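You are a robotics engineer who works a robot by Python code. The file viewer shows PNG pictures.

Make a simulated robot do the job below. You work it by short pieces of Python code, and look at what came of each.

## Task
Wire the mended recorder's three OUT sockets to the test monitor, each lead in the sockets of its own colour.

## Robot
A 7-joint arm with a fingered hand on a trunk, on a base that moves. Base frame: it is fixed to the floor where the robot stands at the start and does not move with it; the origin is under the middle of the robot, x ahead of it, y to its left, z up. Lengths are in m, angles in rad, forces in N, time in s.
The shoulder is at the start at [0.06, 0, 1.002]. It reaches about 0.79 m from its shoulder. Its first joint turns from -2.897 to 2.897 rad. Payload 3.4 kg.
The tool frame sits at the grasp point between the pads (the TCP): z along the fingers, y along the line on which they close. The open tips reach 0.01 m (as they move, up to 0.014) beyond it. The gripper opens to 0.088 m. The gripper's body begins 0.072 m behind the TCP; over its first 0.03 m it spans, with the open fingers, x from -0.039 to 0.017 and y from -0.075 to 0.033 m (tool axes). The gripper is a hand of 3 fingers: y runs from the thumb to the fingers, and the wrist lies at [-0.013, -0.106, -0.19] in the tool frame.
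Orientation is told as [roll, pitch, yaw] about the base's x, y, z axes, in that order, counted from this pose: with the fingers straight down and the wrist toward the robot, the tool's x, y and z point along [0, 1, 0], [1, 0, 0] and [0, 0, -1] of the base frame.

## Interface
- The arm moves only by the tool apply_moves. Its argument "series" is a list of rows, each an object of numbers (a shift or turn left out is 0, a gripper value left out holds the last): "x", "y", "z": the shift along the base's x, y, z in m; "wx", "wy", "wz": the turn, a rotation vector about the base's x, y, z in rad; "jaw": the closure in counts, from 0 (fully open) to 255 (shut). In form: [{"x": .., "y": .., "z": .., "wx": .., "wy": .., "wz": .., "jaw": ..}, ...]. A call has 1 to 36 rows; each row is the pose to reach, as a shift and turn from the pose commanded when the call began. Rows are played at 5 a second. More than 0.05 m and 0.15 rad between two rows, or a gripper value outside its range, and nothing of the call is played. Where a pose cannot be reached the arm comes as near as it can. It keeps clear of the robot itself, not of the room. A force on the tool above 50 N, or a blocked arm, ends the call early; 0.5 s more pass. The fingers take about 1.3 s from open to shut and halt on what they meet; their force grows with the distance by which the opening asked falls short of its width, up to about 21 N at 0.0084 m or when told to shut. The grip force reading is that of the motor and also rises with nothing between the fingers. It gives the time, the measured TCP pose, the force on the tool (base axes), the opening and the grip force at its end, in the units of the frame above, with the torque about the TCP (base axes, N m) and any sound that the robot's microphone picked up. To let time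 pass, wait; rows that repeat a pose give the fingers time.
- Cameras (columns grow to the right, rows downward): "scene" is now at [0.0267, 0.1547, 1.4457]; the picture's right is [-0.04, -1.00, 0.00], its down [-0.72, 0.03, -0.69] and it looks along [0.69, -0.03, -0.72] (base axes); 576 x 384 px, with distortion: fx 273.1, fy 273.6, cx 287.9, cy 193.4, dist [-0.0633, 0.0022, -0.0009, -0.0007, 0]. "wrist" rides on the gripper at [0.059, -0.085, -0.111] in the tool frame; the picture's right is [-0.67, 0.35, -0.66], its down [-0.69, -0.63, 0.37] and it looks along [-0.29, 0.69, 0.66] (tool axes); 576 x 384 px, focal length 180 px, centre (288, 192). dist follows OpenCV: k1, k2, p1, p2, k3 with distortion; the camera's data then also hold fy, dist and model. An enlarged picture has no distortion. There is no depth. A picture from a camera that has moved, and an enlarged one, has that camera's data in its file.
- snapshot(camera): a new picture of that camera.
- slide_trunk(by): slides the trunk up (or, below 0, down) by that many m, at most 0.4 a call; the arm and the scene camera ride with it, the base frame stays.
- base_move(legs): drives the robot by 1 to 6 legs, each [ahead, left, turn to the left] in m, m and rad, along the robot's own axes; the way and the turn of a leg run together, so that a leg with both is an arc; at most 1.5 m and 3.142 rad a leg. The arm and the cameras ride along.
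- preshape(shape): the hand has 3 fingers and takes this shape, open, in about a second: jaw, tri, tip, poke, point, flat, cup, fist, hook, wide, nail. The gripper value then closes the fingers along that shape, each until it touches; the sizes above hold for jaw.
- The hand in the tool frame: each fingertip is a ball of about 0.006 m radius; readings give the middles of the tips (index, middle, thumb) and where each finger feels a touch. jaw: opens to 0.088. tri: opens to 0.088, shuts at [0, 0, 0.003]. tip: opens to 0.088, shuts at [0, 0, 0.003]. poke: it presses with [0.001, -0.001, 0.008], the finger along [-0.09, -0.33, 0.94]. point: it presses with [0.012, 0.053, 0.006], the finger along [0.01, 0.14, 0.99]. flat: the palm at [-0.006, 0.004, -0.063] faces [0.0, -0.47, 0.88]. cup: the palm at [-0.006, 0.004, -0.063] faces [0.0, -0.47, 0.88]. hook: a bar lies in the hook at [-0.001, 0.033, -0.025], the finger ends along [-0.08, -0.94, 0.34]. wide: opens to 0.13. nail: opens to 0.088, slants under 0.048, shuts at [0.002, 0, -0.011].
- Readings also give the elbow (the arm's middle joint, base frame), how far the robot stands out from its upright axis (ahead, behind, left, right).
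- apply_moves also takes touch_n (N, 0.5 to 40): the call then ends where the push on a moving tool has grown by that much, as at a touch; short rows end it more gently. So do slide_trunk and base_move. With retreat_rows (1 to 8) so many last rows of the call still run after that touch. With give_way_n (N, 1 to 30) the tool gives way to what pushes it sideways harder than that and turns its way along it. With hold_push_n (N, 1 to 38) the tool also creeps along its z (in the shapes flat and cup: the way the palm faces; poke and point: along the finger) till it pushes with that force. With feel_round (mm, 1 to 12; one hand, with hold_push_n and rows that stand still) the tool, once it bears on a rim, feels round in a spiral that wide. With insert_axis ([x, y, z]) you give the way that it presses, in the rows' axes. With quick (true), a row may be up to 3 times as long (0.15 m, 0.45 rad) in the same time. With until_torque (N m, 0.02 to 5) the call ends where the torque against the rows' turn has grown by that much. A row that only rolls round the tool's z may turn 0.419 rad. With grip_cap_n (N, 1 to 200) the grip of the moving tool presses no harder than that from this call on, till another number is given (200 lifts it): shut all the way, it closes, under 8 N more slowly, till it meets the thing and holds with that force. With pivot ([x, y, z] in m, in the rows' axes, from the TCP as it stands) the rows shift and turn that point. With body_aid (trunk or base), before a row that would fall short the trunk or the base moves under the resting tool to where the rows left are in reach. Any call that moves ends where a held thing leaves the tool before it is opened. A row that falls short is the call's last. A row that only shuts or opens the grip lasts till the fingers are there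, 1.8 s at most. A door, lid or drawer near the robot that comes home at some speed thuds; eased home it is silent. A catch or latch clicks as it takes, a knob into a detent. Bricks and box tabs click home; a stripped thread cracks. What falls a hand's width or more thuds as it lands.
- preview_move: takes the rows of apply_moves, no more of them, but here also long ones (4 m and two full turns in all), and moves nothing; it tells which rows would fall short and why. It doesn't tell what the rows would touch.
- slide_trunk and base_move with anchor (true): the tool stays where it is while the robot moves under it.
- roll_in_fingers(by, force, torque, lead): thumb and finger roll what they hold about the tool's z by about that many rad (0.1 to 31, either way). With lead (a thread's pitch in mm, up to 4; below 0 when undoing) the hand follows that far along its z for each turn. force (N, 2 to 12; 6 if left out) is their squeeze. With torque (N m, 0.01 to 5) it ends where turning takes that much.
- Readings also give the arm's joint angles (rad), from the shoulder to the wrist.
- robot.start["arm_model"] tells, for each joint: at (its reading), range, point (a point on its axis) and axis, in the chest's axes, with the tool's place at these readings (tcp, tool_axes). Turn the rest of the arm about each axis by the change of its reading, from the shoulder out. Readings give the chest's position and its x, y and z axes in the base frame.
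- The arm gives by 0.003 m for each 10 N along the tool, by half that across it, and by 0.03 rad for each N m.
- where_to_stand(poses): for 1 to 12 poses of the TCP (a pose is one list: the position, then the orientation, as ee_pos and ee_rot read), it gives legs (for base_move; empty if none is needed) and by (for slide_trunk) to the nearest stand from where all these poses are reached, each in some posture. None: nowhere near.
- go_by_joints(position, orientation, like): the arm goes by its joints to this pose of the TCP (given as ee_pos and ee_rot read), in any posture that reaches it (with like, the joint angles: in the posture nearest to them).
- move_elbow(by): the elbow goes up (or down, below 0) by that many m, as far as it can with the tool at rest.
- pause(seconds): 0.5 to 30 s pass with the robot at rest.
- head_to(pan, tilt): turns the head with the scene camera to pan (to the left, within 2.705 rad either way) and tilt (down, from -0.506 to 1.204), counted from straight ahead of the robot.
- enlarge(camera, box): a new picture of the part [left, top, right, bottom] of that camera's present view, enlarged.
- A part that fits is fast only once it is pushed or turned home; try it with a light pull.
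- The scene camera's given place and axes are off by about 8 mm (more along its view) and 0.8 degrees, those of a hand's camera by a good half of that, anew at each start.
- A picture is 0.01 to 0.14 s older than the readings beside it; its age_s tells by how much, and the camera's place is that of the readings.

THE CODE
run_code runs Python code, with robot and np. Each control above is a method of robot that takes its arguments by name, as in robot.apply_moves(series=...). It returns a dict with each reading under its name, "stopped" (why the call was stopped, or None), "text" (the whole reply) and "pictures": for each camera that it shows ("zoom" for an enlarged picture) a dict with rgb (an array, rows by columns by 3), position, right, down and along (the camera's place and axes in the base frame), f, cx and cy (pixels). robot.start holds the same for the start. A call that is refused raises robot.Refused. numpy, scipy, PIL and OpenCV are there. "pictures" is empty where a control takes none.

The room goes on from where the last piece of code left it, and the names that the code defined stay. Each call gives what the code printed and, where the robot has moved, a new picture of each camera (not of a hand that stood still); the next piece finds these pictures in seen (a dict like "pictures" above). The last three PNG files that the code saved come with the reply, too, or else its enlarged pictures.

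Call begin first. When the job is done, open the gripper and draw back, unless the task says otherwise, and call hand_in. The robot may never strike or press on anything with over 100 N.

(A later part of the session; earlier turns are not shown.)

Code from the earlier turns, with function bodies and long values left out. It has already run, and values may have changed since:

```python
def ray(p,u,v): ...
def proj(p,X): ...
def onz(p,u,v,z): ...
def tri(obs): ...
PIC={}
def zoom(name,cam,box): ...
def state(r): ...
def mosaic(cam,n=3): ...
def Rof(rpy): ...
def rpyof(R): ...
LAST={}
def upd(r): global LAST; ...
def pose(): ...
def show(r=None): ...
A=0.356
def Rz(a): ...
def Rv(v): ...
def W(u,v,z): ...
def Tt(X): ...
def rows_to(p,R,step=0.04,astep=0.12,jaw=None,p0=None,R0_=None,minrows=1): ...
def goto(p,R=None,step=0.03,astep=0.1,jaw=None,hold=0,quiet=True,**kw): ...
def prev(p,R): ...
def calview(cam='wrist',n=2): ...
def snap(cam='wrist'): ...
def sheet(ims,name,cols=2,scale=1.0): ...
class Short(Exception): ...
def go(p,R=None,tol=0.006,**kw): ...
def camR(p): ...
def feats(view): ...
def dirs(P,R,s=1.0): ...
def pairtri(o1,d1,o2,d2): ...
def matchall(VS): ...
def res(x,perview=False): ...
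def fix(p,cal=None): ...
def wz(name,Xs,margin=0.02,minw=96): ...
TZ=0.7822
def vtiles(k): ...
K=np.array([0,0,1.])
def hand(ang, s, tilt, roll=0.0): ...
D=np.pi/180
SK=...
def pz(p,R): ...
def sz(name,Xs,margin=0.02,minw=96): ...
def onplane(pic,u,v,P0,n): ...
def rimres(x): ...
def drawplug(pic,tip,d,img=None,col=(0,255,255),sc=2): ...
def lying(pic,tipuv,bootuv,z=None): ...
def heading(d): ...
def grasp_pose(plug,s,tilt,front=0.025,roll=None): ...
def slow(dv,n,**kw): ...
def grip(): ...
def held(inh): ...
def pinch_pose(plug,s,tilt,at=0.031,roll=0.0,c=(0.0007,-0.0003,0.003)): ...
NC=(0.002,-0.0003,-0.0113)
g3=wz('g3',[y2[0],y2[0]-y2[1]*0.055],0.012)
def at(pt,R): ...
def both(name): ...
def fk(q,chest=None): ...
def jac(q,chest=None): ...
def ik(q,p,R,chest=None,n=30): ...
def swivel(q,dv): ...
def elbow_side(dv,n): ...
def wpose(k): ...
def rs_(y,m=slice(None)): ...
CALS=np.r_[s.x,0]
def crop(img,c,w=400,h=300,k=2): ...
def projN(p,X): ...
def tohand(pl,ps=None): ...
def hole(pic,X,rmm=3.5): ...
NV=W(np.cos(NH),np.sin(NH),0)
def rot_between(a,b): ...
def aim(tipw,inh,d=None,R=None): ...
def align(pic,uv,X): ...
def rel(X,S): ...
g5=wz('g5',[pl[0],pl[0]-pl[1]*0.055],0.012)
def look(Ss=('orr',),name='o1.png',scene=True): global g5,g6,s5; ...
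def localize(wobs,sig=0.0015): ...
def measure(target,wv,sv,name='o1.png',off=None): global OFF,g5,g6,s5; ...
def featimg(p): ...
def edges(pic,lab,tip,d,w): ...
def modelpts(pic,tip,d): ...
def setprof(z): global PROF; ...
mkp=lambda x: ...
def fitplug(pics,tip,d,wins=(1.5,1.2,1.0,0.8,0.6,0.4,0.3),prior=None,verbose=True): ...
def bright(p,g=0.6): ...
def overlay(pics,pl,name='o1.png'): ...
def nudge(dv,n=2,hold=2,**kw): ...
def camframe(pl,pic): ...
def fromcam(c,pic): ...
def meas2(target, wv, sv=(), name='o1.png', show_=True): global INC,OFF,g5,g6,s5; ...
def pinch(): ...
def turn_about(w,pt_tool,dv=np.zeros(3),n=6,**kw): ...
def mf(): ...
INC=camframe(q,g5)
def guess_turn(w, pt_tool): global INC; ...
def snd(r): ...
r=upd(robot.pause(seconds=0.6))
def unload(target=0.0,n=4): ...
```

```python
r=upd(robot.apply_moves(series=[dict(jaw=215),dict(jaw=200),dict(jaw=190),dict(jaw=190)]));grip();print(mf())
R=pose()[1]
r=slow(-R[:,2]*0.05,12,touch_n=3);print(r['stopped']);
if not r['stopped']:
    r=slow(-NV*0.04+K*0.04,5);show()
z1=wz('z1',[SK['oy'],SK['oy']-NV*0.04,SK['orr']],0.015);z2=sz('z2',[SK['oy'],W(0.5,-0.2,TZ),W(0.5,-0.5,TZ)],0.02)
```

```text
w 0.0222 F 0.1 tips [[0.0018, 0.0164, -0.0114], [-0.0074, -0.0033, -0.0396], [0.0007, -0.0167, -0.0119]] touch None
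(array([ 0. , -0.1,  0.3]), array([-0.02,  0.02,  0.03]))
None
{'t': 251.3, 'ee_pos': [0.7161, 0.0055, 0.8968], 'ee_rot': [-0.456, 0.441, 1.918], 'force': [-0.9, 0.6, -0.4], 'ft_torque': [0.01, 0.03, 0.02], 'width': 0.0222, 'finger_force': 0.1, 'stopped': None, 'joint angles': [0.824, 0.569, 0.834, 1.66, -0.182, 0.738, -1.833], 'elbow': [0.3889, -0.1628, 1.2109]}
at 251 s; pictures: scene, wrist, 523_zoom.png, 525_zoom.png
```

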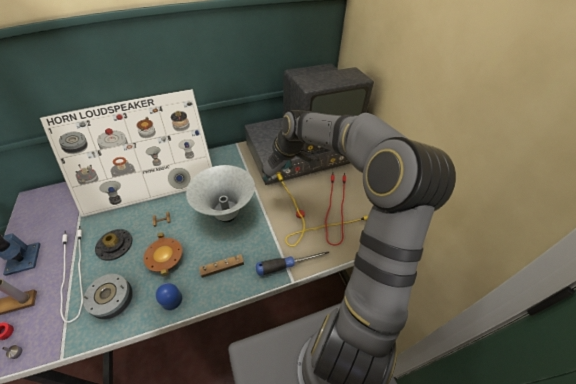

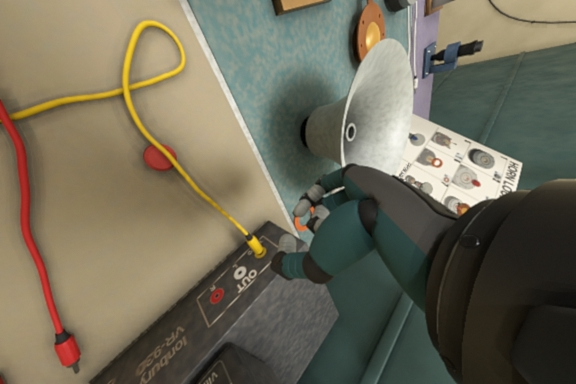

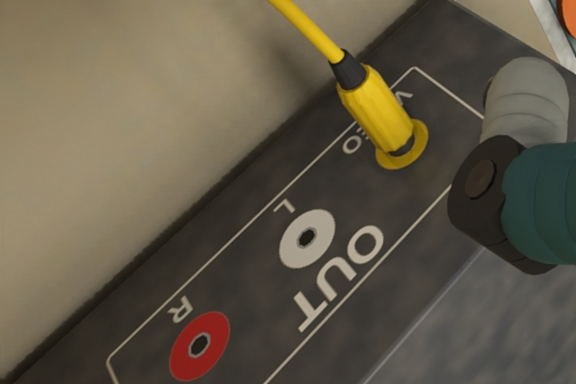

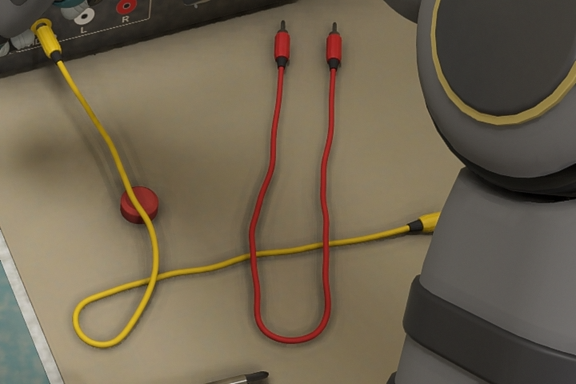

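```python
go(W(0.60,-0.28,1.0),hand(-45*D,-1,10*D,-10*D));go(W(0.57,-0.25,1.08),Rof((0,0,A)));show()
sc=fix(snap('scene'),CALS);PIC['sc_before']=sc
for n,q in dict(w1=(65,238),w2=(79,234),bend=(68,321),disc=(113,245),magnet=(108,297),blue=(169,296),strip=(222,266),sdh=(262,268),sdt=(328,252),cap=(300,214),poster=(81,216),jig=(22,262)).items(): print(n,Tt(onz(sc,*q,TZ+0.006)))
REF=[fix(t,CALS) for t in [robot.enlarge(camera='scene',box=b)['pictures']['zoom'] for b in([0,190,200,323],[130,150,330,283])]]
```

```text
{'t': 256.5, 'ee_pos': [0.6194, -0.0358, 1.0806], 'ee_rot': [0.0, 0.004, 0.352], 'force': [0.0, 0.7, 0.3], 'ft_torque': [0.01, 0.01, 0.0], 'width': 0.0222, 'finger_force': 0.1, 'stopped': None, 'joint angles': [1.175, -0.314, 0.744, 1.873, 0.548, 0.944, -0.583], 'elbow': [0.216, -0.058, 1.2557]}
w1 [0.7264 0.3936 0.7882]
w2 [0.7285 0.3548 0.7882]
bend [0.4706 0.35   0.7882]
disc [0.6578 0.255  0.7882]
magnet [0.5039 0.2596 0.7882]
blue [0.4606 0.1145 0.7882]
strip [ 0.4992 -0.0241  0.7882]
sdh [ 0.4601 -0.1216  0.7882]
sdt [ 0.4465 -0.305   0.7882]
cap [ 0.5932 -0.2801  0.7882]
poster [0.7985 0.3581 0.7882]
jig [0.6786 0.5013 0.7882]
at 257 s; pictures: scene, wrist, 530_zoom.png, 531_zoom.png
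```

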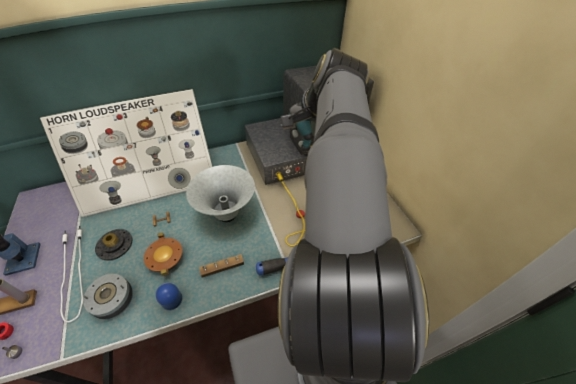

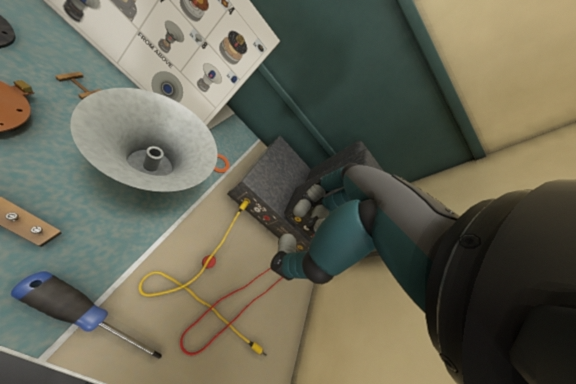

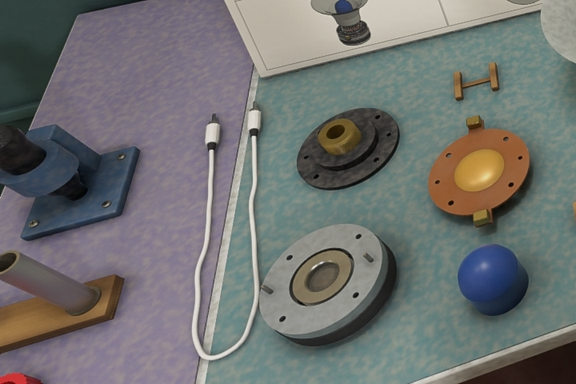

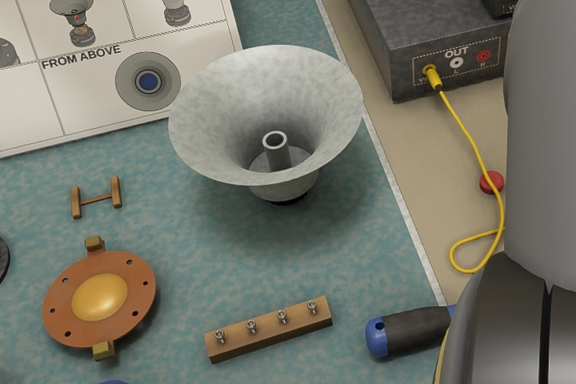

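```python
r=upd(robot.base_move(legs=[[0,0.5,0]]));print(r['stopped'],r['robot x, y, heading'],Tt(r['chest position']))
R=hand(-8*D,-1,25*D);pt=W(0.72,0.355,0.86);pz(at(pt,R),R)
go(W(0.64,0.33,1.0),hand(-45*D,-1,15*D))
go(at(pt,R),R,hold=2);show()
g1=wz('g1',[W(0.755,0.35,0.788),W(0.70,0.36,0.788),W(0.75,0.39,0.788)],0.012)
s1=fix(sz('s1',[W(0.755,0.35,0.788),W(0.70,0.36,0.788),W(0.75,0.39,0.788)],0.012),CALS)
```

```text
None [0.0031, 0.3364, 0.355] [0.1205 0.3127 1.0022]
wrist [0.6445 0.2606 1.0288] cam [0.6159 0.2858 0.9268]
every row is in reach
fingertips at the last pose, as now bent (base frame): [[0.547, 0.602, 0.86], [0.547, 0.582, 0.89], [0.555, 0.569, 0.862]]
{'t': 263.8, 'ee_pos': [0.5579, 0.5848, 0.8515], 'ee_rot': [-0.43, 0.003, 1.788], 'force': [-0.4, 0.0, 0.4], 'ft_torque': [0.04, -0.04, 0.0], 'width': 0.0223, 'finger_force': 0.1, 'stopped': None, 'joint angles': [0.721, 0.909, 0.888, 1.487, 0.016, 0.592, -1.792], 'elbow': [0.2742, 0.3051, 1.145]}
at 264 s; pictures: scene, wrist, 538_zoom.png, 540_zoom.png
```

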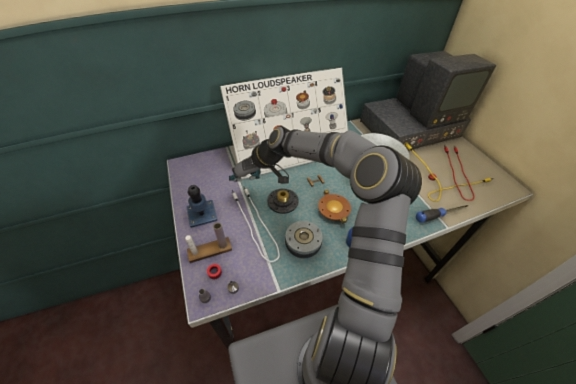

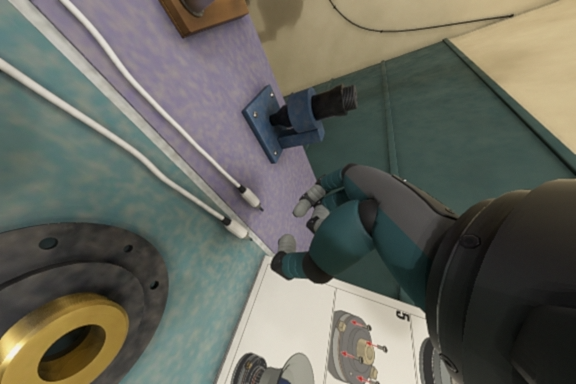

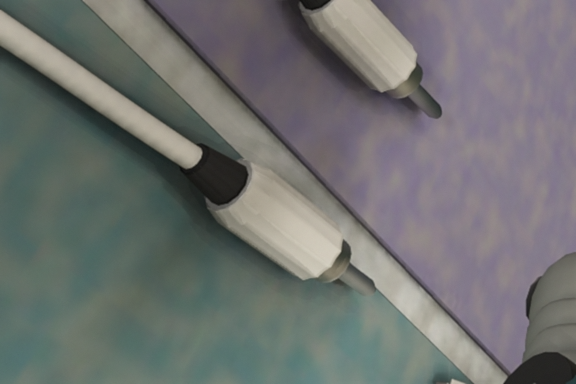

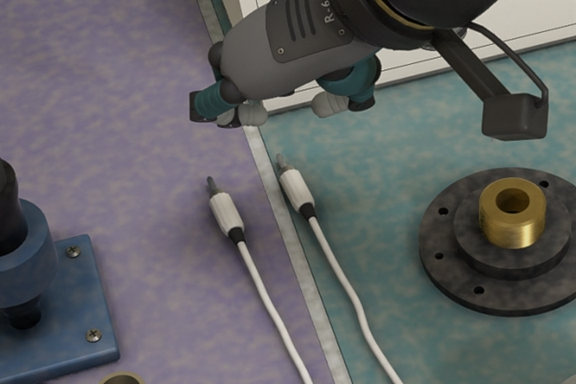

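```python
PR=0.0057
w2=lying(g1,(375,291),(194,158),TZ+PR)
w2b=fitplug([g1],*w2)
w2c=fitplug([g1],*w2,prior=lambda t,d:np.array([(t[2]-TZ-PR)/0.0001,d[2]/0.002]))
print('scene',lying(s1,(279,154),(311,217),TZ+PR))
wv=fix(seen['wrist']);print('bush top',Tt(tri([(s1,512,197),(wv,68,355)])[0]))
overlay([g1,s1],w2c)
pg,Rg=pinch_pose(w2c,-1,25*D,at=0.031,roll=0,c=NC);pz(pg,Rg)
```

```text
tip [0.7622 0.3596 0.7879] len 0.0534 heading 6.9
tip [0.7592 0.3579 0.7902] yaw 6.8 pitch -0.4 good 136 of 164
tip [0.7613 0.3589 0.7882] yaw 6.5 pitch 0.1 good 128 of 166
tip [0.7628 0.3579 0.7879] len 0.0511 heading 6.0
scene (array([0.5902, 0.6014, 0.7879]), array([0.8961, 0.4439, 0.    ]))
bush top [0.6551 0.2581 0.8304]
wrist [0.681  0.2433 0.958 ] cam [0.647  0.2605 0.856 ]
every row is in reach
fingertips at the last pose, as now bent (base frame): [[0.553, 0.604, 0.789], [0.558, 0.584, 0.819], [0.569, 0.574, 0.79]]
at 264 s; pictures: scene, wrist, o1.png
```

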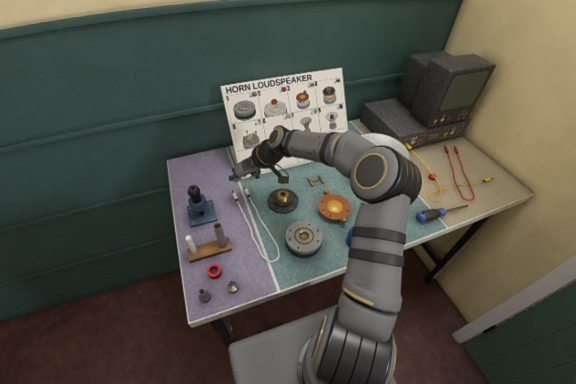

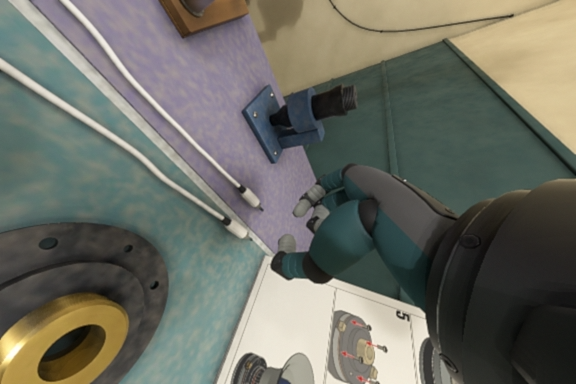

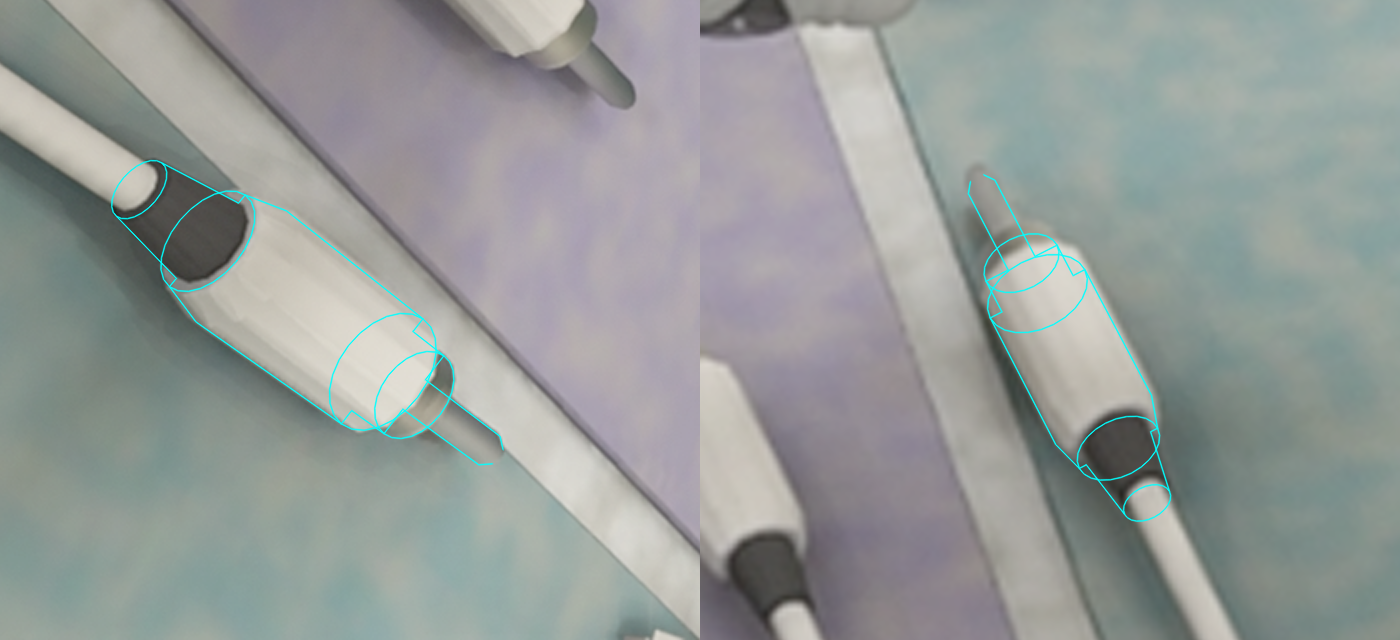

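```python
def lyingfit(pic,pl):
    return fitplug([pic],*pl,prior=lambda t,d:np.array([(t[2]-TZ-PR)/0.0002,d[2]/0.005]))
def pick(pl,s,tilt,at_=0.031,roll=0.0,dyaw=0.0,cap=9,name='o1.png'):
    global INC,g1,g3
    def gp(pl):
        R=hand(heading(pl[1])+dyaw,s,tilt,roll);m=pl[0]-pl[1]*at_;m[2]=TZ+0.0075
        return m-R@np.array(NC),R
    pg,Rg=gp(pl)
    go(pg+K*0.03,Rg,hold=2,step=0.012,touch_n=5)
    g1=wz('g1',[pl[0],pl[0]-pl[1]*0.055],0.012);pl=lyingfit(g1,pl)
    pg,Rg=gp(pl);print('stands out',LAST['stands out'])
    go(pg+K*0.012,Rg,hold=2,step=0.006,touch_n=4);go(pg+K*0.006,Rg,hold=2,step=0.004,touch_n=4)
    r=slow(-K*0.011,12,touch_n=3);print('touch at',Tt(pose()[0]-pg),r.get('touch'),r['stopped'] is not None,'stands out',LAST['stands out'])
    if (pose()[0]-pg)[2]>0.004: raise Short('early touch')
    ax=(-K).tolist()
    r=upd(robot.apply_moves(series=[dict(jaw=193)]*4,hold_push_n=3,insert_axis=ax));print(Tt(pose()[0]-pg),r['force']);grip()
    r=upd(robot.apply_moves(series=[dict(jaw=255)]*6,grip_cap_n=5,hold_push_n=3,insert_axis=ax));print(Tt(pose()[0]-pg),r['force']);grip()
    g3=wz('g3',[pl[0],pl[0]-pl[1]*0.055],0.012);pl=fitplug([g3],*pl,wins=(2.5,2,1.5,1.2,1,0.6,0.4));INC=camframe(pl,g3)
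    r=slow(K*0.014,3);grip()
    r=upd(robot.apply_moves(series=[dict(jaw=255)]*5,grip_cap_n=cap));grip()
    return inhand(name)
def inhand(name='o1.png',wins=(2.0,1.5,1.2,1,0.8,0.6,0.4)):
    global INC,g5
    pl=fromcam(INC,fix(snap()));g5=wz('g5',[pl[0],pl[0]-pl[1]*0.055],0.012)
    pl=fitplug([g5],*pl,wins=wins);INC=camframe(pl,g5);print('in hand',tohand(pl))
    if name: overlay([g5],pl,name)
    return pl
pl=pick(w2c,-1,20*D)
```

```text
tip [0.7584 0.3578 0.7888] yaw 7.3 pitch -0.8 good 144 of 166
stands out [0.632, 0.279, 0.27, 0.276]
touch at [0.0003 0.0018 0.0003] None True stands out [0.63, 0.279, 0.27, 0.276]
[ 0.0001  0.0019 -0.0014] [0.2, 0.2, 4.7]
w 0.0221 F 0.1 tips [[0.0013, 0.0161, -0.0108], [-0.0074, -0.0033, -0.0396], [0.0009, -0.018, -0.0117]] touch [[0.0047, 0.0152, -0.0057], None, [0.0058, -0.0143, -0.0064]]
[-0.0004  0.0025 -0.0011] [-0.4, 1.9, 0.5]
w 0.0073 F 4.8 tips [[0.0031, 0.0088, -0.0095], [-0.0067, -0.003, -0.046], [0.002, -0.0118, -0.0124]] touch [[0.0027, 0.0044, -0.0068], None, [0.0026, -0.0067, -0.0119]]
tip [0.7581 0.3603 0.7896] yaw 7.1 pitch -0.0 good 88 of 164
w 0.0058 F 2.8 tips [[0.0031, 0.0078, -0.0101], [-0.0065, -0.0017, -0.0462], [0.0018, -0.0118, -0.0119]] touch [[0.0023, 0.0044, -0.0096], None, [0.0021, -0.008, -0.0102]]
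w 0.0055 F 4.1 tips [[0.0031, 0.0078, -0.0101], [-0.0066, -0.0028, -0.0459], [0.0018, -0.0118, -0.0119]] touch [[0.0036, 0.0042, -0.0103], None, [0.0023, -0.0078, -0.0105]]
tip [0.7571 0.3566 0.8035] yaw 8.6 pitch -0.6 good 91 of 164
in hand (array([-0.0275, -0.0033, -0.0027]), array([-0.9367,  0.0241,  0.3492]))
at 276 s; pictures: scene, wrist, o1.png
```

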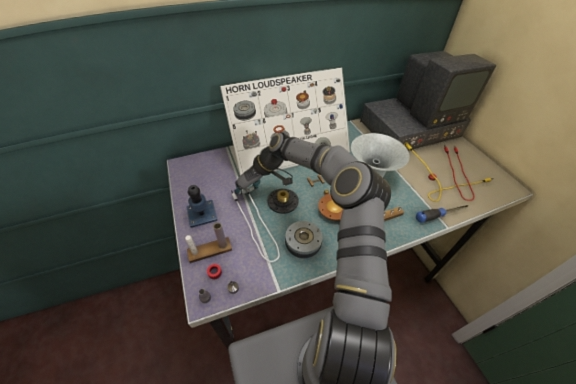

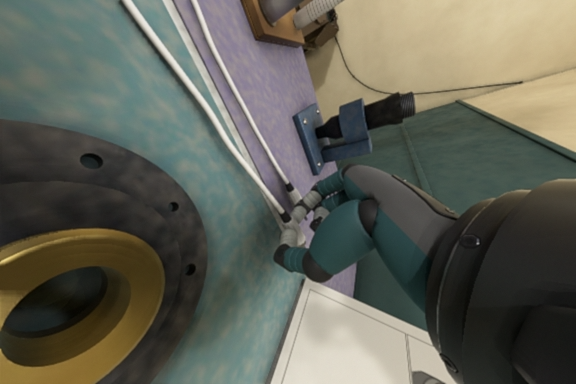

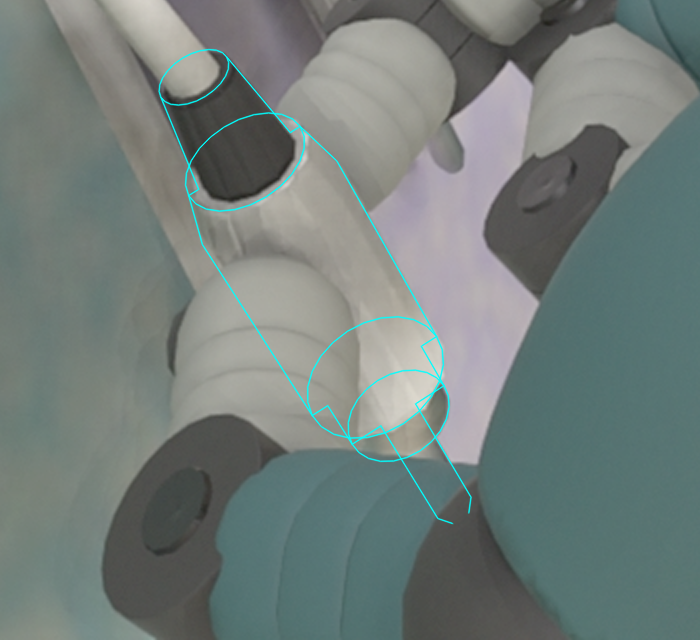

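```python
print(LAST['text'])
r=upd(robot.pause(seconds=6));grip();pl=inhand(None)
r=upd(robot.apply_moves(series=[dict(jaw=255)]*8,grip_cap_n=10));grip();pl=inhand('o1.png')
```

```text
t: 276.0
ee_pos: [0.5617, 0.5895, 0.7917]
ee_rot: [-0.346, -0.007, 2.053]
force: [0.0, -0.1, -0.1]
mean force: [0.16, -0.01, -0.45]
ft_torque: [-0.03, 0.02, 0.02]
width: 0.0055
finger_force: 4.1
shape: nail
fingertips: [[0.0031, 0.0078, -0.0101], [-0.0066, -0.0028, -0.0459], [0.0018, -0.0118, -0.0119]]
touch: [[0.0036, 0.0042, -0.0103], -, [0.0023, -0.0078, -0.0105]]
joint angles: [0.593, 1.189, 0.853, 1.145, -0.065, 0.906, -1.99]
elbow: [0.3082, 0.328, 1.0789]
joints allow a turn about the tool's z of: [4.189, -0.698]
trunk travel left (down, up): [-0.476, 0.114]
robot x, y, heading: [0.0031, 0.3362, 0.355]
stands out: [0.629, 0.279, 0.27, 0.276]
chest position: [0.004, 0.3345, 1.0025]
chest axes: [[0.9367, 0.3502, -0.0001], [-0.3502, 0.9367, -0.0003], [0.0, 0.0003, 1.0]]
head pan, tilt: [-0.349, 0.848]
stops so far: 1
w 0.0058 F 3.5 tips [[0.0031, 0.0078, -0.0101], [-0.0066, -0.0028, -0.0459], [0.0022, -0.0119, -0.0116]] touch [[0.0034, 0.0043, -0.0098], None, [0.001, -0.0068, -0.0117]]
tip [0.7556 0.3557 0.8047] yaw 9.7 pitch -1.2 good 87 of 164
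in hand (array([-0.0264, -0.0039, -0.0043]), array([-0.9322,  0.0422,  0.3596]))
w 0.0055 F 4.3 tips [[0.0026, 0.0066, -0.0095], [-0.0072, -0.0028, -0.0476], [0.0022, -0.0119, -0.0116]] touch [[0.0032, 0.0043, -0.0102], None, [0.0022, -0.0069, -0.0117]]
tip [0.7561 0.357  0.8041] yaw 10.8 pitch -1.2 good 97 of 164
in hand (array([-0.0268, -0.0027, -0.0036]), array([-0.9312,  0.0617,  0.3592]))
at 284 s; pictures: scene, wrist, o1.png
```

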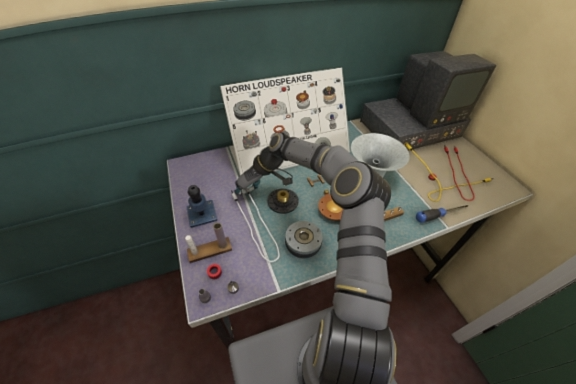

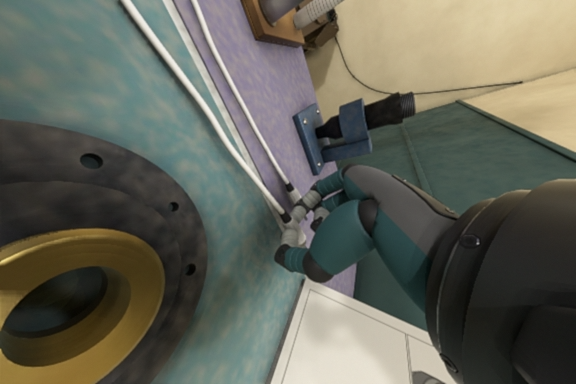

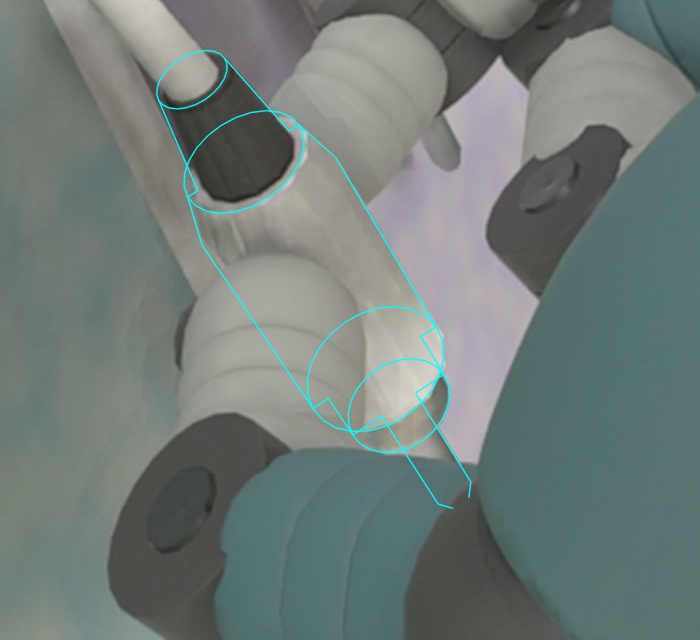

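```python
r=slow(-K*0.018,14,touch_n=2.5);print(r['stopped'])
pl=inhand(None)
r=upd(robot.apply_moves(series=[dict(jaw=215),dict(jaw=200),dict(jaw=193),dict(jaw=193)]));grip()
def seat_and_close(pl,cap=9,push=5,name='o1.png'):
    global INC,g3
    ax=(-K).tolist();p0=pose()[0]
    r=upd(robot.apply_moves(series=[dict(jaw=193)]*8,hold_push_n=push,insert_axis=ax));print('z',round(pose()[0][2],4),mf());grip()
    r=upd(robot.apply_moves(series=[dict(jaw=255)]*8,grip_cap_n=cap));print('z',round(pose()[0][2],4),mf());grip()
    g3=wz('g3',[pl[0],pl[0]-pl[1]*0.055],0.012);pl=fitplug([g3],*pl,wins=(2.5,2,1.5,1.2,1,0.6,0.4));INC=camframe(pl,g3)
    r=slow(K*0.014,4);grip()
    r=upd(robot.pause(seconds=2));grip()
    return inhand(name)
pl=seat_and_close(pl)
```

```text
stopped in row 13: the force on the tool changed by as much as was asked; the commanded pose now lies on the row's line, as far along as the tool got
tip [0.7601 0.3582 0.7902] yaw 8.6 pitch -0.1 good 86 of 164
in hand (array([-0.0292, -0.0007, -0.0011]), array([-0.94  ,  0.0241,  0.3402]))
w 0.0217 F 0.0 tips [[0.002, 0.0167, -0.0102], [-0.0074, -0.0024, -0.0405], [0.0019, -0.0174, -0.0118]] touch None
z 0.7781 (array([ 0. , -0.4,  4.6]), array([-0.01,  0.04,  0.02]))
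w 0.0209 F 0.1 tips [[0.0011, 0.016, -0.01], [-0.0074, -0.0024, -0.0405], [0.0012, -0.0174, -0.0112]] touch [[0.005, 0.0136, -0.0035], None, [0.0064, -0.0138, -0.005]]
z 0.7782 (array([0.4, 1.4, 3.9]), array([-0.02,  0.04,  0.01]))
w 0.0075 F 9.4 tips [[0.0031, 0.0084, -0.0101], [-0.0067, -0.0034, -0.0471], [0.0007, -0.0105, -0.0129]] touch [[0.0026, 0.0047, -0.0082], None, [0.0027, -0.0054, -0.0105]]
tip [0.7524 0.3564 0.7926] yaw 15.2 pitch -7.3 good 65 of 164
w 0.006 F 3.7 tips [[0.0032, 0.0069, -0.0098], [-0.0076, -0.0021, -0.0475], [0.001, -0.0116, -0.0125]] touch [[0.003, 0.0042, -0.0117], None, [0.0016, -0.0074, -0.0112]]
w 0.006 F 3.8 tips [[0.0032, 0.0069, -0.0098], [-0.0076, -0.0021, -0.0475], [0.001, -0.0116, -0.0125]] touch [[0.0034, 0.0043, -0.0107], None, [0.0015, -0.0076, -0.0109]]
tip [0.7542 0.3557 0.8029] yaw 16.1 pitch -6.1 good 64 of 164
in hand (array([-0.0223, -0.004 , -0.0051]), array([-0.8882,  0.1522,  0.4335]))
at 296 s; pictures: scene, wrist, o1.png
```

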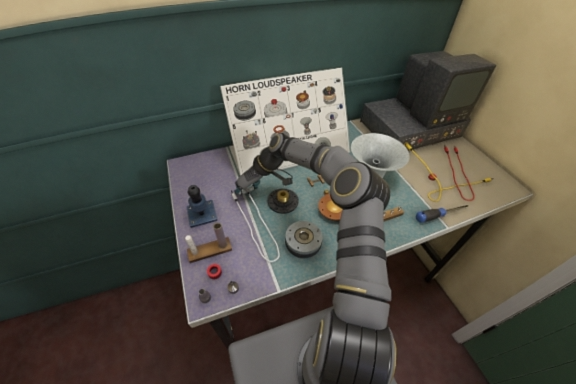

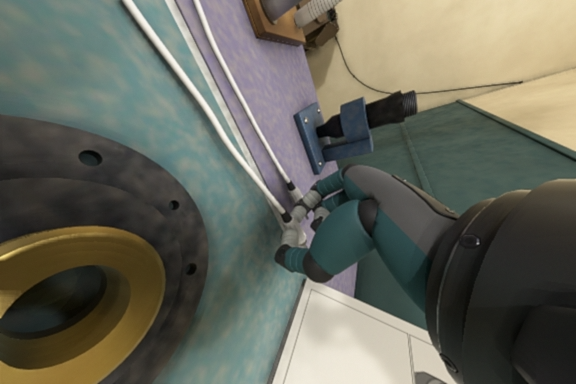

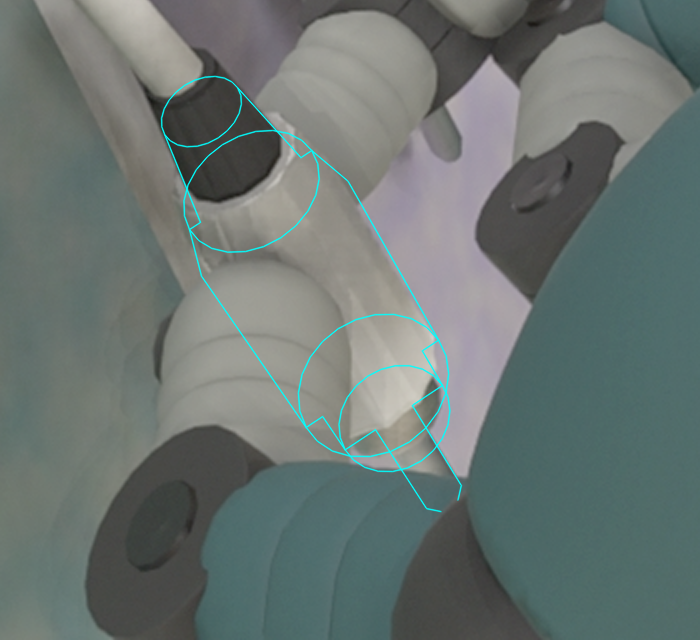

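```python
def putdown():
    r=slow(-K*0.018,14,touch_n=2.5);print(r['stopped'] is not None)
    r=upd(robot.apply_moves(series=[dict(jaw=215),dict(jaw=200),dict(jaw=193),dict(jaw=193)]));grip()
    r=slow(K*0.035,7)
putdown()
g1=wz('g1',[w2c[0],w2c[0]-w2c[1]*0.055],0.012)
w2d=fitplug([g1],*w2c,wins=(3,2.5,2,1.5,1,0.6,0.4),prior=lambda t,d:np.array([(t[2]-TZ-PR-0.001)/0.0002,d[2]/0.005]));overlay([g1],w2d,'o2.png')
print(prev(*pinch_pose(w2d,-1,5*D,c=NC)))
```

```text
True
w 0.0225 F 0.0 tips [[0.0014, 0.0172, -0.0113], [-0.0067, -0.0033, -0.0398], [0.0014, -0.0185, -0.0121]] touch None
tip [0.7576 0.3579 0.7901] yaw 9.3 pitch -1.0 good 149 of 166
every row is in reach
fingertips at the last pose, as now bent (base frame): [[0.549, 0.599, 0.789], [0.565, 0.585, 0.819], [0.567, 0.569, 0.79]]
at 303 s; pictures: scene, wrist, o2.png
```

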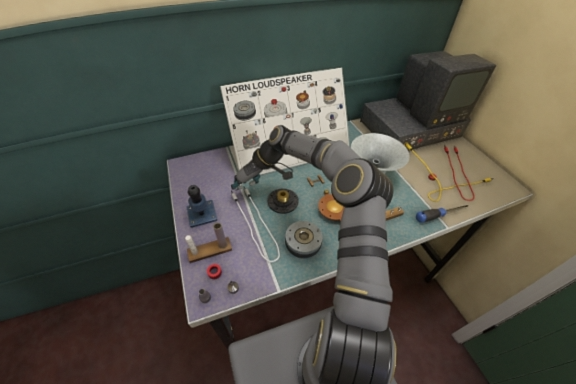

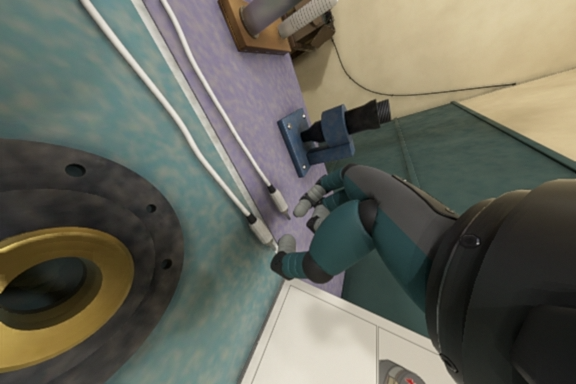

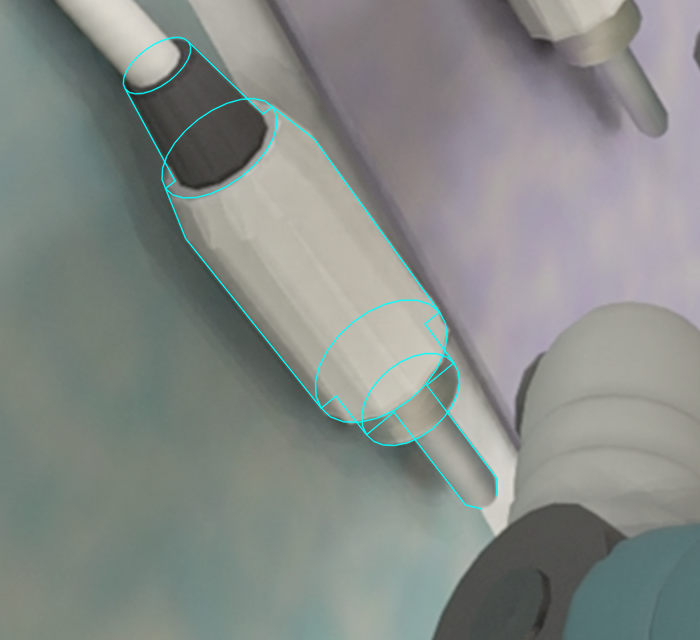

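```python
r=slow(K*0.02,3)
r=upd(robot.base_move(legs=[[0.025,0,0]],anchor=True));print(r['stopped'],Tt(r['chest position']))
pl=pick(w2d,-1,2*D,at_=0.032)
```

```text
None [0.1469 0.3138 1.0025]
tip [0.7597 0.3578 0.7905] yaw 8.9 pitch -0.7 good 102 of 166
stands out [0.645, 0.276, 0.27, 0.276]
touch at [-0.0003  0.0003 -0.0015] [[0.0045, 0.0167, -0.0047], None, None] True stands out [0.646, 0.276, 0.27, 0.276]
[-0.0005  0.0002 -0.0012] [0.2, -0.8, 3.4]
w 0.0212 F 0.0 tips [[0.0025, 0.0155, -0.0103], [-0.0067, -0.0033, -0.0398], [0.0022, -0.0174, -0.0123]] touch [[0.0043, 0.0169, -0.0047], None, None]
[ 0.0008  0.0012 -0.0033] [0.2, 1.8, 1.5]
w 0.0113 F 4.8 tips [[0.0027, 0.0126, -0.0105], [-0.0068, -0.0034, -0.0455], [0.0022, -0.0097, -0.0128]] touch [[0.0041, 0.0092, -0.0076], None, [0.0023, -0.0059, -0.01]]
tip [0.7589 0.3591 0.7902] yaw 10.3 pitch -1.0 good 102 of 164
w 0.0107 F 5.2 tips [[0.0031, 0.0116, -0.0106], [-0.0068, -0.0037, -0.047], [0.0022, -0.0097, -0.0128]] touch [[0.0026, 0.007, -0.0112], None, [0.0023, -0.0038, -0.0117]]
w 0.0073 F 9.3 tips [[0.0026, 0.0109, -0.0105], [-0.0076, -0.0021, -0.0493], [0.003, -0.0088, -0.0119]] touch [[0.0025, 0.0077, -0.0112], None, [0.0026, -0.0045, -0.0118]]
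tip [0.7602 0.36   0.8017] yaw 9.7 pitch -0.2 good 94 of 164
in hand (array([-0.0318,  0.002 , -0.0121]), array([-0.999 ,  0.0193,  0.0403]))
at 317 s; pictures: scene, wrist, o1.png
```

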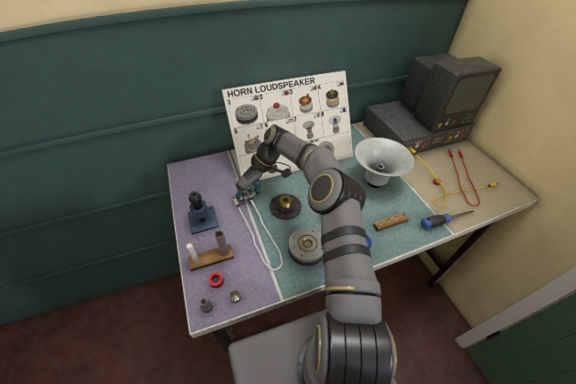

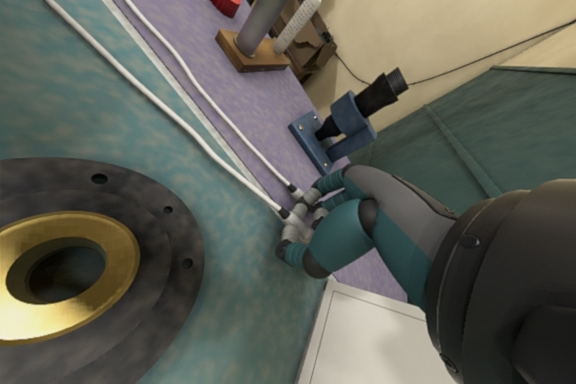

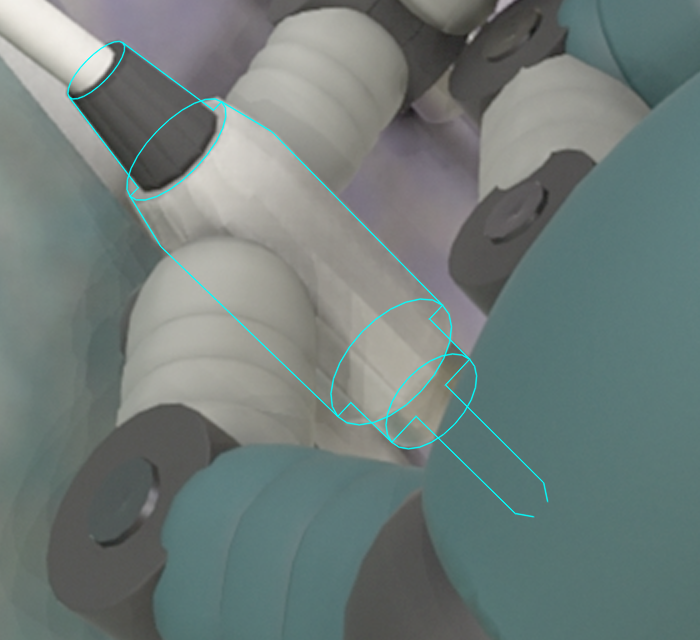

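```python
PC=pinch();ims=[]
def stage(pt,R,step=0.015,astep=0.06,pics=True):
    t=prev(at(pt,R),R)
    if 'every row' not in t: print(t);raise Short()
    go(at(pt,R),R,step=step,astep=astep);print(Tt(pose()[0]),LAST['joint angles'],'elbow',Tt(LAST['elbow']),'F',LAST['finger_force'],'w',LAST['width'],Tt(LAST['force']).round(1))
    if pics: ims.extend(both('x'))
stage(W(0.69,0.36,0.88),hand(0*D,-1,12*D))
stage(W(0.63,0.365,1.0),hand(-15*D,-1,35*D))
r=upd(robot.slide_trunk(by=0.10));print(r['stopped']);grip()
stage(W(0.63,0.37,1.18),hand(-25*D,-1,55*D))
sheet(ims,'s.png')
```

```text
[0.6962 0.3603 0.8714] [0.728, 0.845, 0.89, 1.468, 0.047, 0.922, -1.749] elbow [0.3793 0.194  1.157 ] F 9.1 w 0.0073 [ 0.1  1.1 -0.2]
[0.6379 0.3619 0.9929] [1.782, 0.335, 1.836, 2.103, 0.438, 0.468, -1.899] elbow [0.2223 0.2317 1.2498] F 8.9 w 0.0073 [-0.1 -0.3  0. ]
None
w 0.0073 F 8.8 tips [[0.0026, 0.0109, -0.0105], [-0.0076, -0.0021, -0.0493], [0.003, -0.0088, -0.0119]] touch [[0.0029, 0.0068, -0.0116], None, [0.0027, -0.0043, -0.0114]]
[0.6399 0.3649 1.1739] [2.391, 0.393, 2.58, 2.213, -0.148, 0.18, -1.243] elbow [0.1645 0.2507 1.3554] F 9.1 w 0.0085 [-0.8 -0.1 -0.8]
at 325 s; pictures: scene, wrist, s.png
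```

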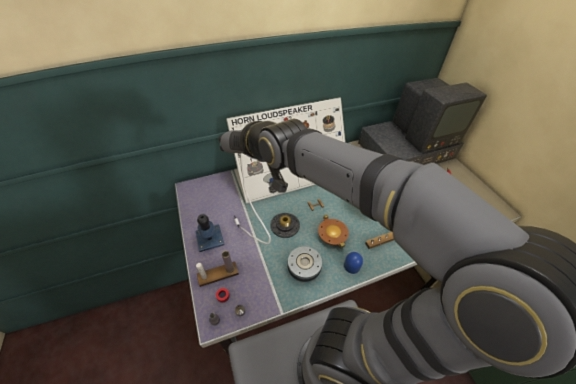

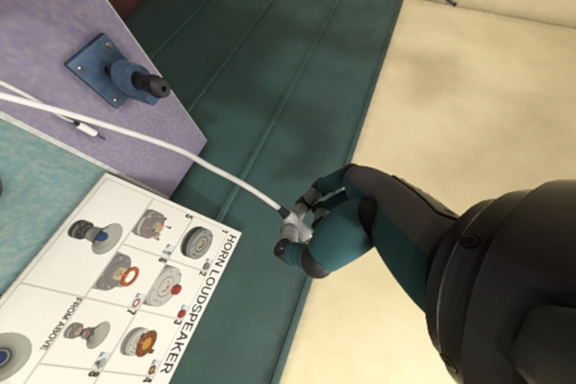

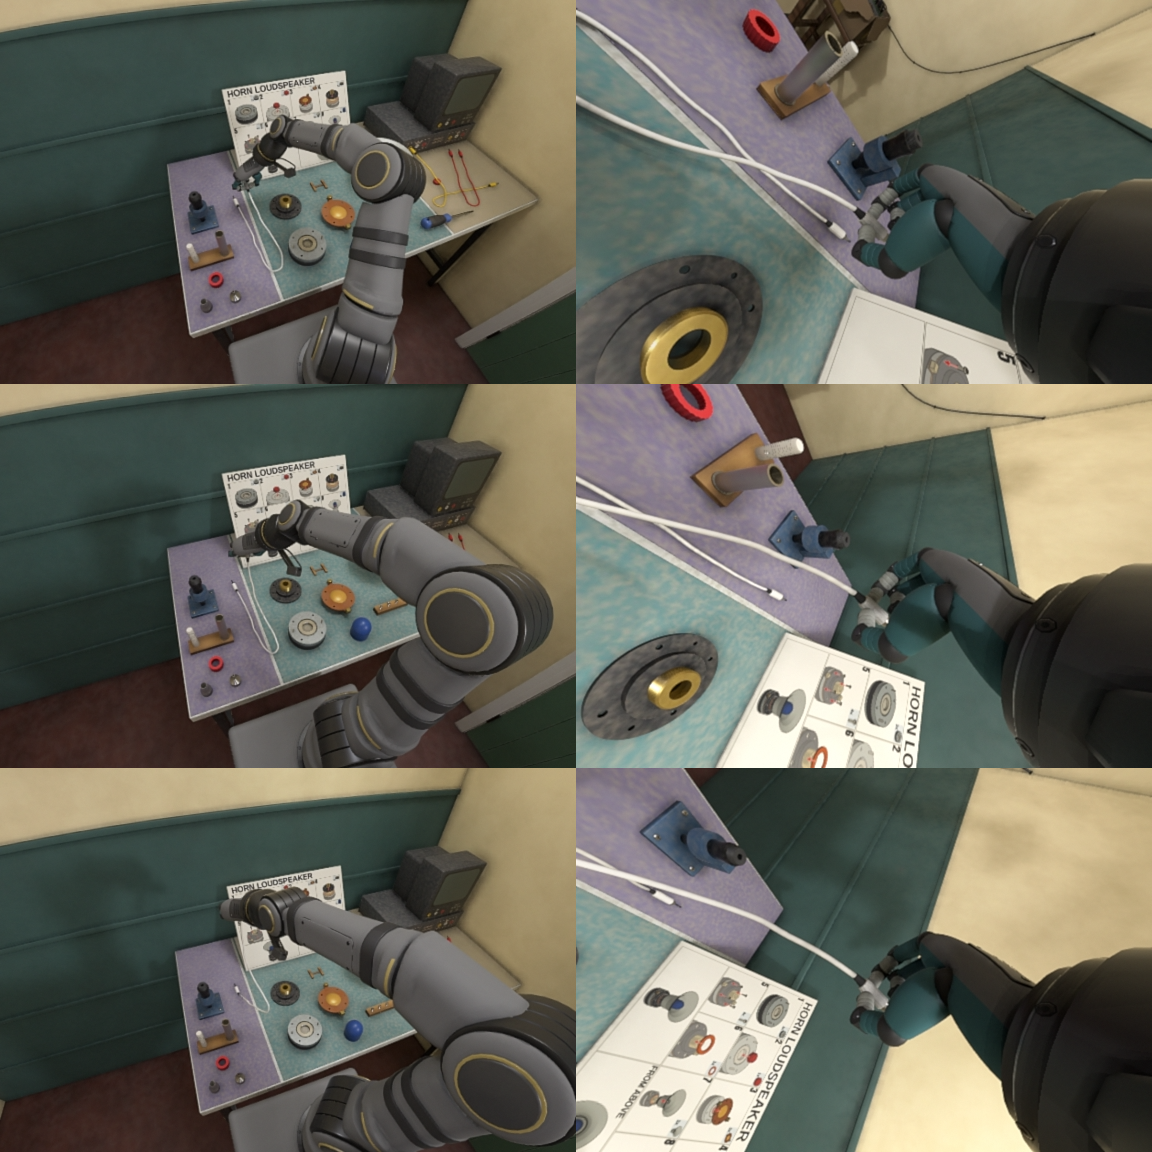

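```python
r=upd(robot.base_move(legs=[[-0.08,0,0]],anchor=True));print(r['stopped'],Tt(r['chest position']),LAST['joint angles'],Tt(LAST['elbow']));grip()
z2=sz('z2',[W(0.75,0.42,TZ),W(0.5,0.25,TZ),W(0.5,0.42,TZ)],0.02)
for pt,R in[(W(0.64,0.39,1.30),hand(-30*D,-1,65*D)),(W(0.64,0.39,1.50),hand(-35*D,-1,75*D))]: print(prev(at(pt,R),R))
```

```text
None [0.0659 0.3143 1.1033] [1.525, 0.215, 1.698, 1.916, 0.07, 0.176, -1.487] [0.1616 0.2632 1.3575]
w 0.008 F 9.1 tips [[0.0019, 0.0101, -0.0113], [-0.0076, -0.0021, -0.0493], [0.0032, -0.0074, -0.0116]] touch [[0.0019, 0.0061, -0.0113], None, [0.0029, -0.0041, -0.0121]]
every row is in reach
fingertips at the last pose, as now bent (base frame): [[0.466, 0.598, 1.301], [0.433, 0.591, 1.325], [0.461, 0.581, 1.301]]
every row is in reach
fingertips at the last pose, as now bent (base frame): [[0.466, 0.598, 1.501], [0.43, 0.595, 1.52], [0.461, 0.581, 1.5]]
at 328 s; pictures: scene, wrist, 625_zoom.png
```

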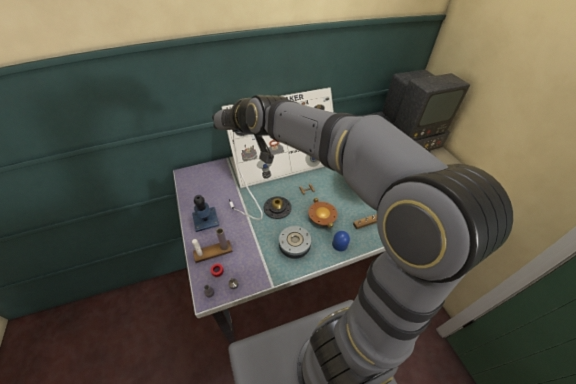

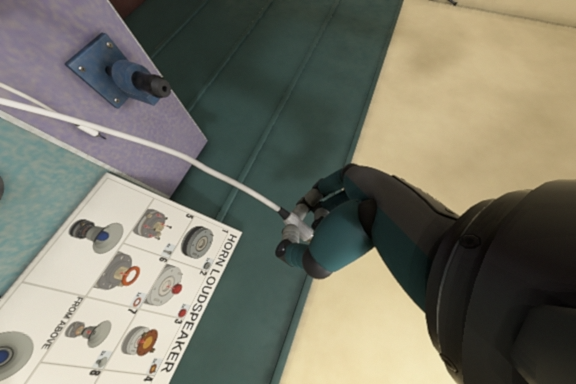

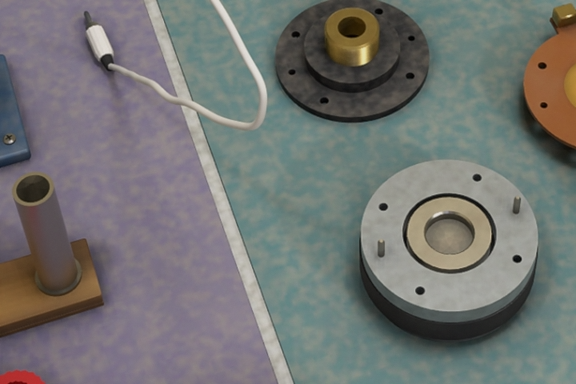

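```python
ims=[]
stage(W(0.65,0.385,1.30),hand(-30*D,-1,65*D))
stage(W(0.65,0.385,1.42),hand(-33*D,-1,72*D))
stage(W(0.64,0.385,1.53),hand(-35*D,-1,75*D),step=0.01)
r=upd(robot.pause(seconds=3));grip()
sheet(ims,'s.png')
```

```text
[0.6594 0.3798 1.2987] [1.789, 0.035, 1.986, 1.613, -0.127, 0.316, -1.199] elbow [0.1568 0.3131 1.3629] F 9.3 w 0.008 [-0.9 -0.1 -0.5]
[0.659  0.3772 1.42  ] [1.972, -0.127, 2.049, 1.185, 0.079, 0.578, -1.339] elbow [0.1731 0.347  1.3607] F 8.9 w 0.008 [ 0.9 -0.  -1.2]
would fall short: row 1 (row 1: the arm is stretched; short by 0.017 m and 0.017 rad; no clear posture reaches the last pose from here; it does with the base 0.2 m ahead and 0.0 to the left; it does with the tool turned by [0.0, -0.384, 0.349] rad about the base axes; with body_aid the robot looks for a place from which the rows are in reach)
fingertips at the last pose, as now bent (base frame): [[0.468, 0.593, 1.529], [0.432, 0.59, 1.548], [0.463, 0.575, 1.529]]
Traceback (most recent call last):
  File "code71", line 5, in <module>
    stage(W(0.64,0.385,1.53),hand(-35*D,-1,75*D),step=0.01)
    ~~~~~^^^^^^^^^^^^^^^^^^^^^^^^^^^^^^^^^^^^^^^^^^^^^^^^^^
  File "code69", line 5, in stage
    if 'every row' not in t: print(t);raise Short()
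                                      ^^^^^^^^^^^^^
Short
at 333 s; pictures: scene, wrist
```

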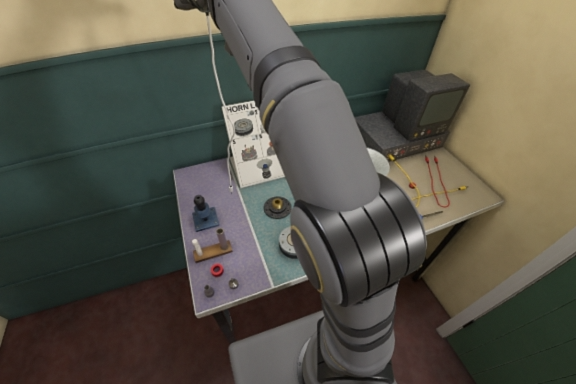

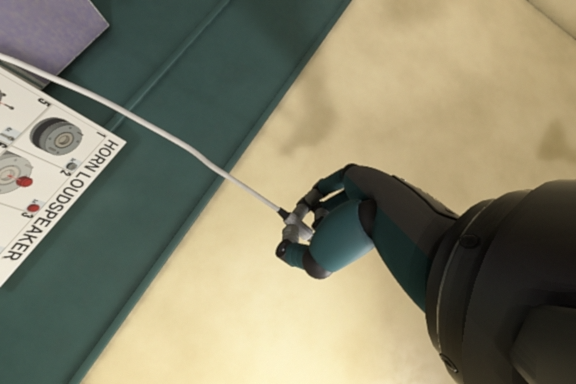

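```python
stage(W(0.57,0.37,1.49),hand(-35*D,-1,75*D),step=0.008)
r=upd(robot.pause(seconds=4));grip()
p=pose()[0];sc=fix(snap('scene'),CALS)
z2=fix(sz('z2',[np.r_[p[:2],0.85],np.r_[p[:2],1.05]],0.04),CALS)
for z in(0.85,0.9,0.95,1.0): print(z,proj(z2,np.r_[p[:2],z]))
```

```text
[0.5774 0.3612 1.4887] [1.785, 0.215, 2.313, 1.169, -0.705, 0.838, -0.951] elbow [0.1415 0.2752 1.3597] F 8.7 w 0.0079 [ 0.2  0.2 -0.2]
w 0.0079 F 9.0 tips [[0.0019, 0.0101, -0.0113], [-0.0076, -0.0021, -0.0493], [0.0032, -0.0074, -0.0116]] touch [[0.0022, 0.0064, -0.0111], None, [0.0022, -0.0036, -0.0122]]
0.85 [288.6163 327.2418]
0.9 [281.6552 272.2785]
0.95 [274.027  212.0476]
1.0 [265.6308 145.7535]
at 343 s; pictures: scene, wrist, 646_zoom.png
```

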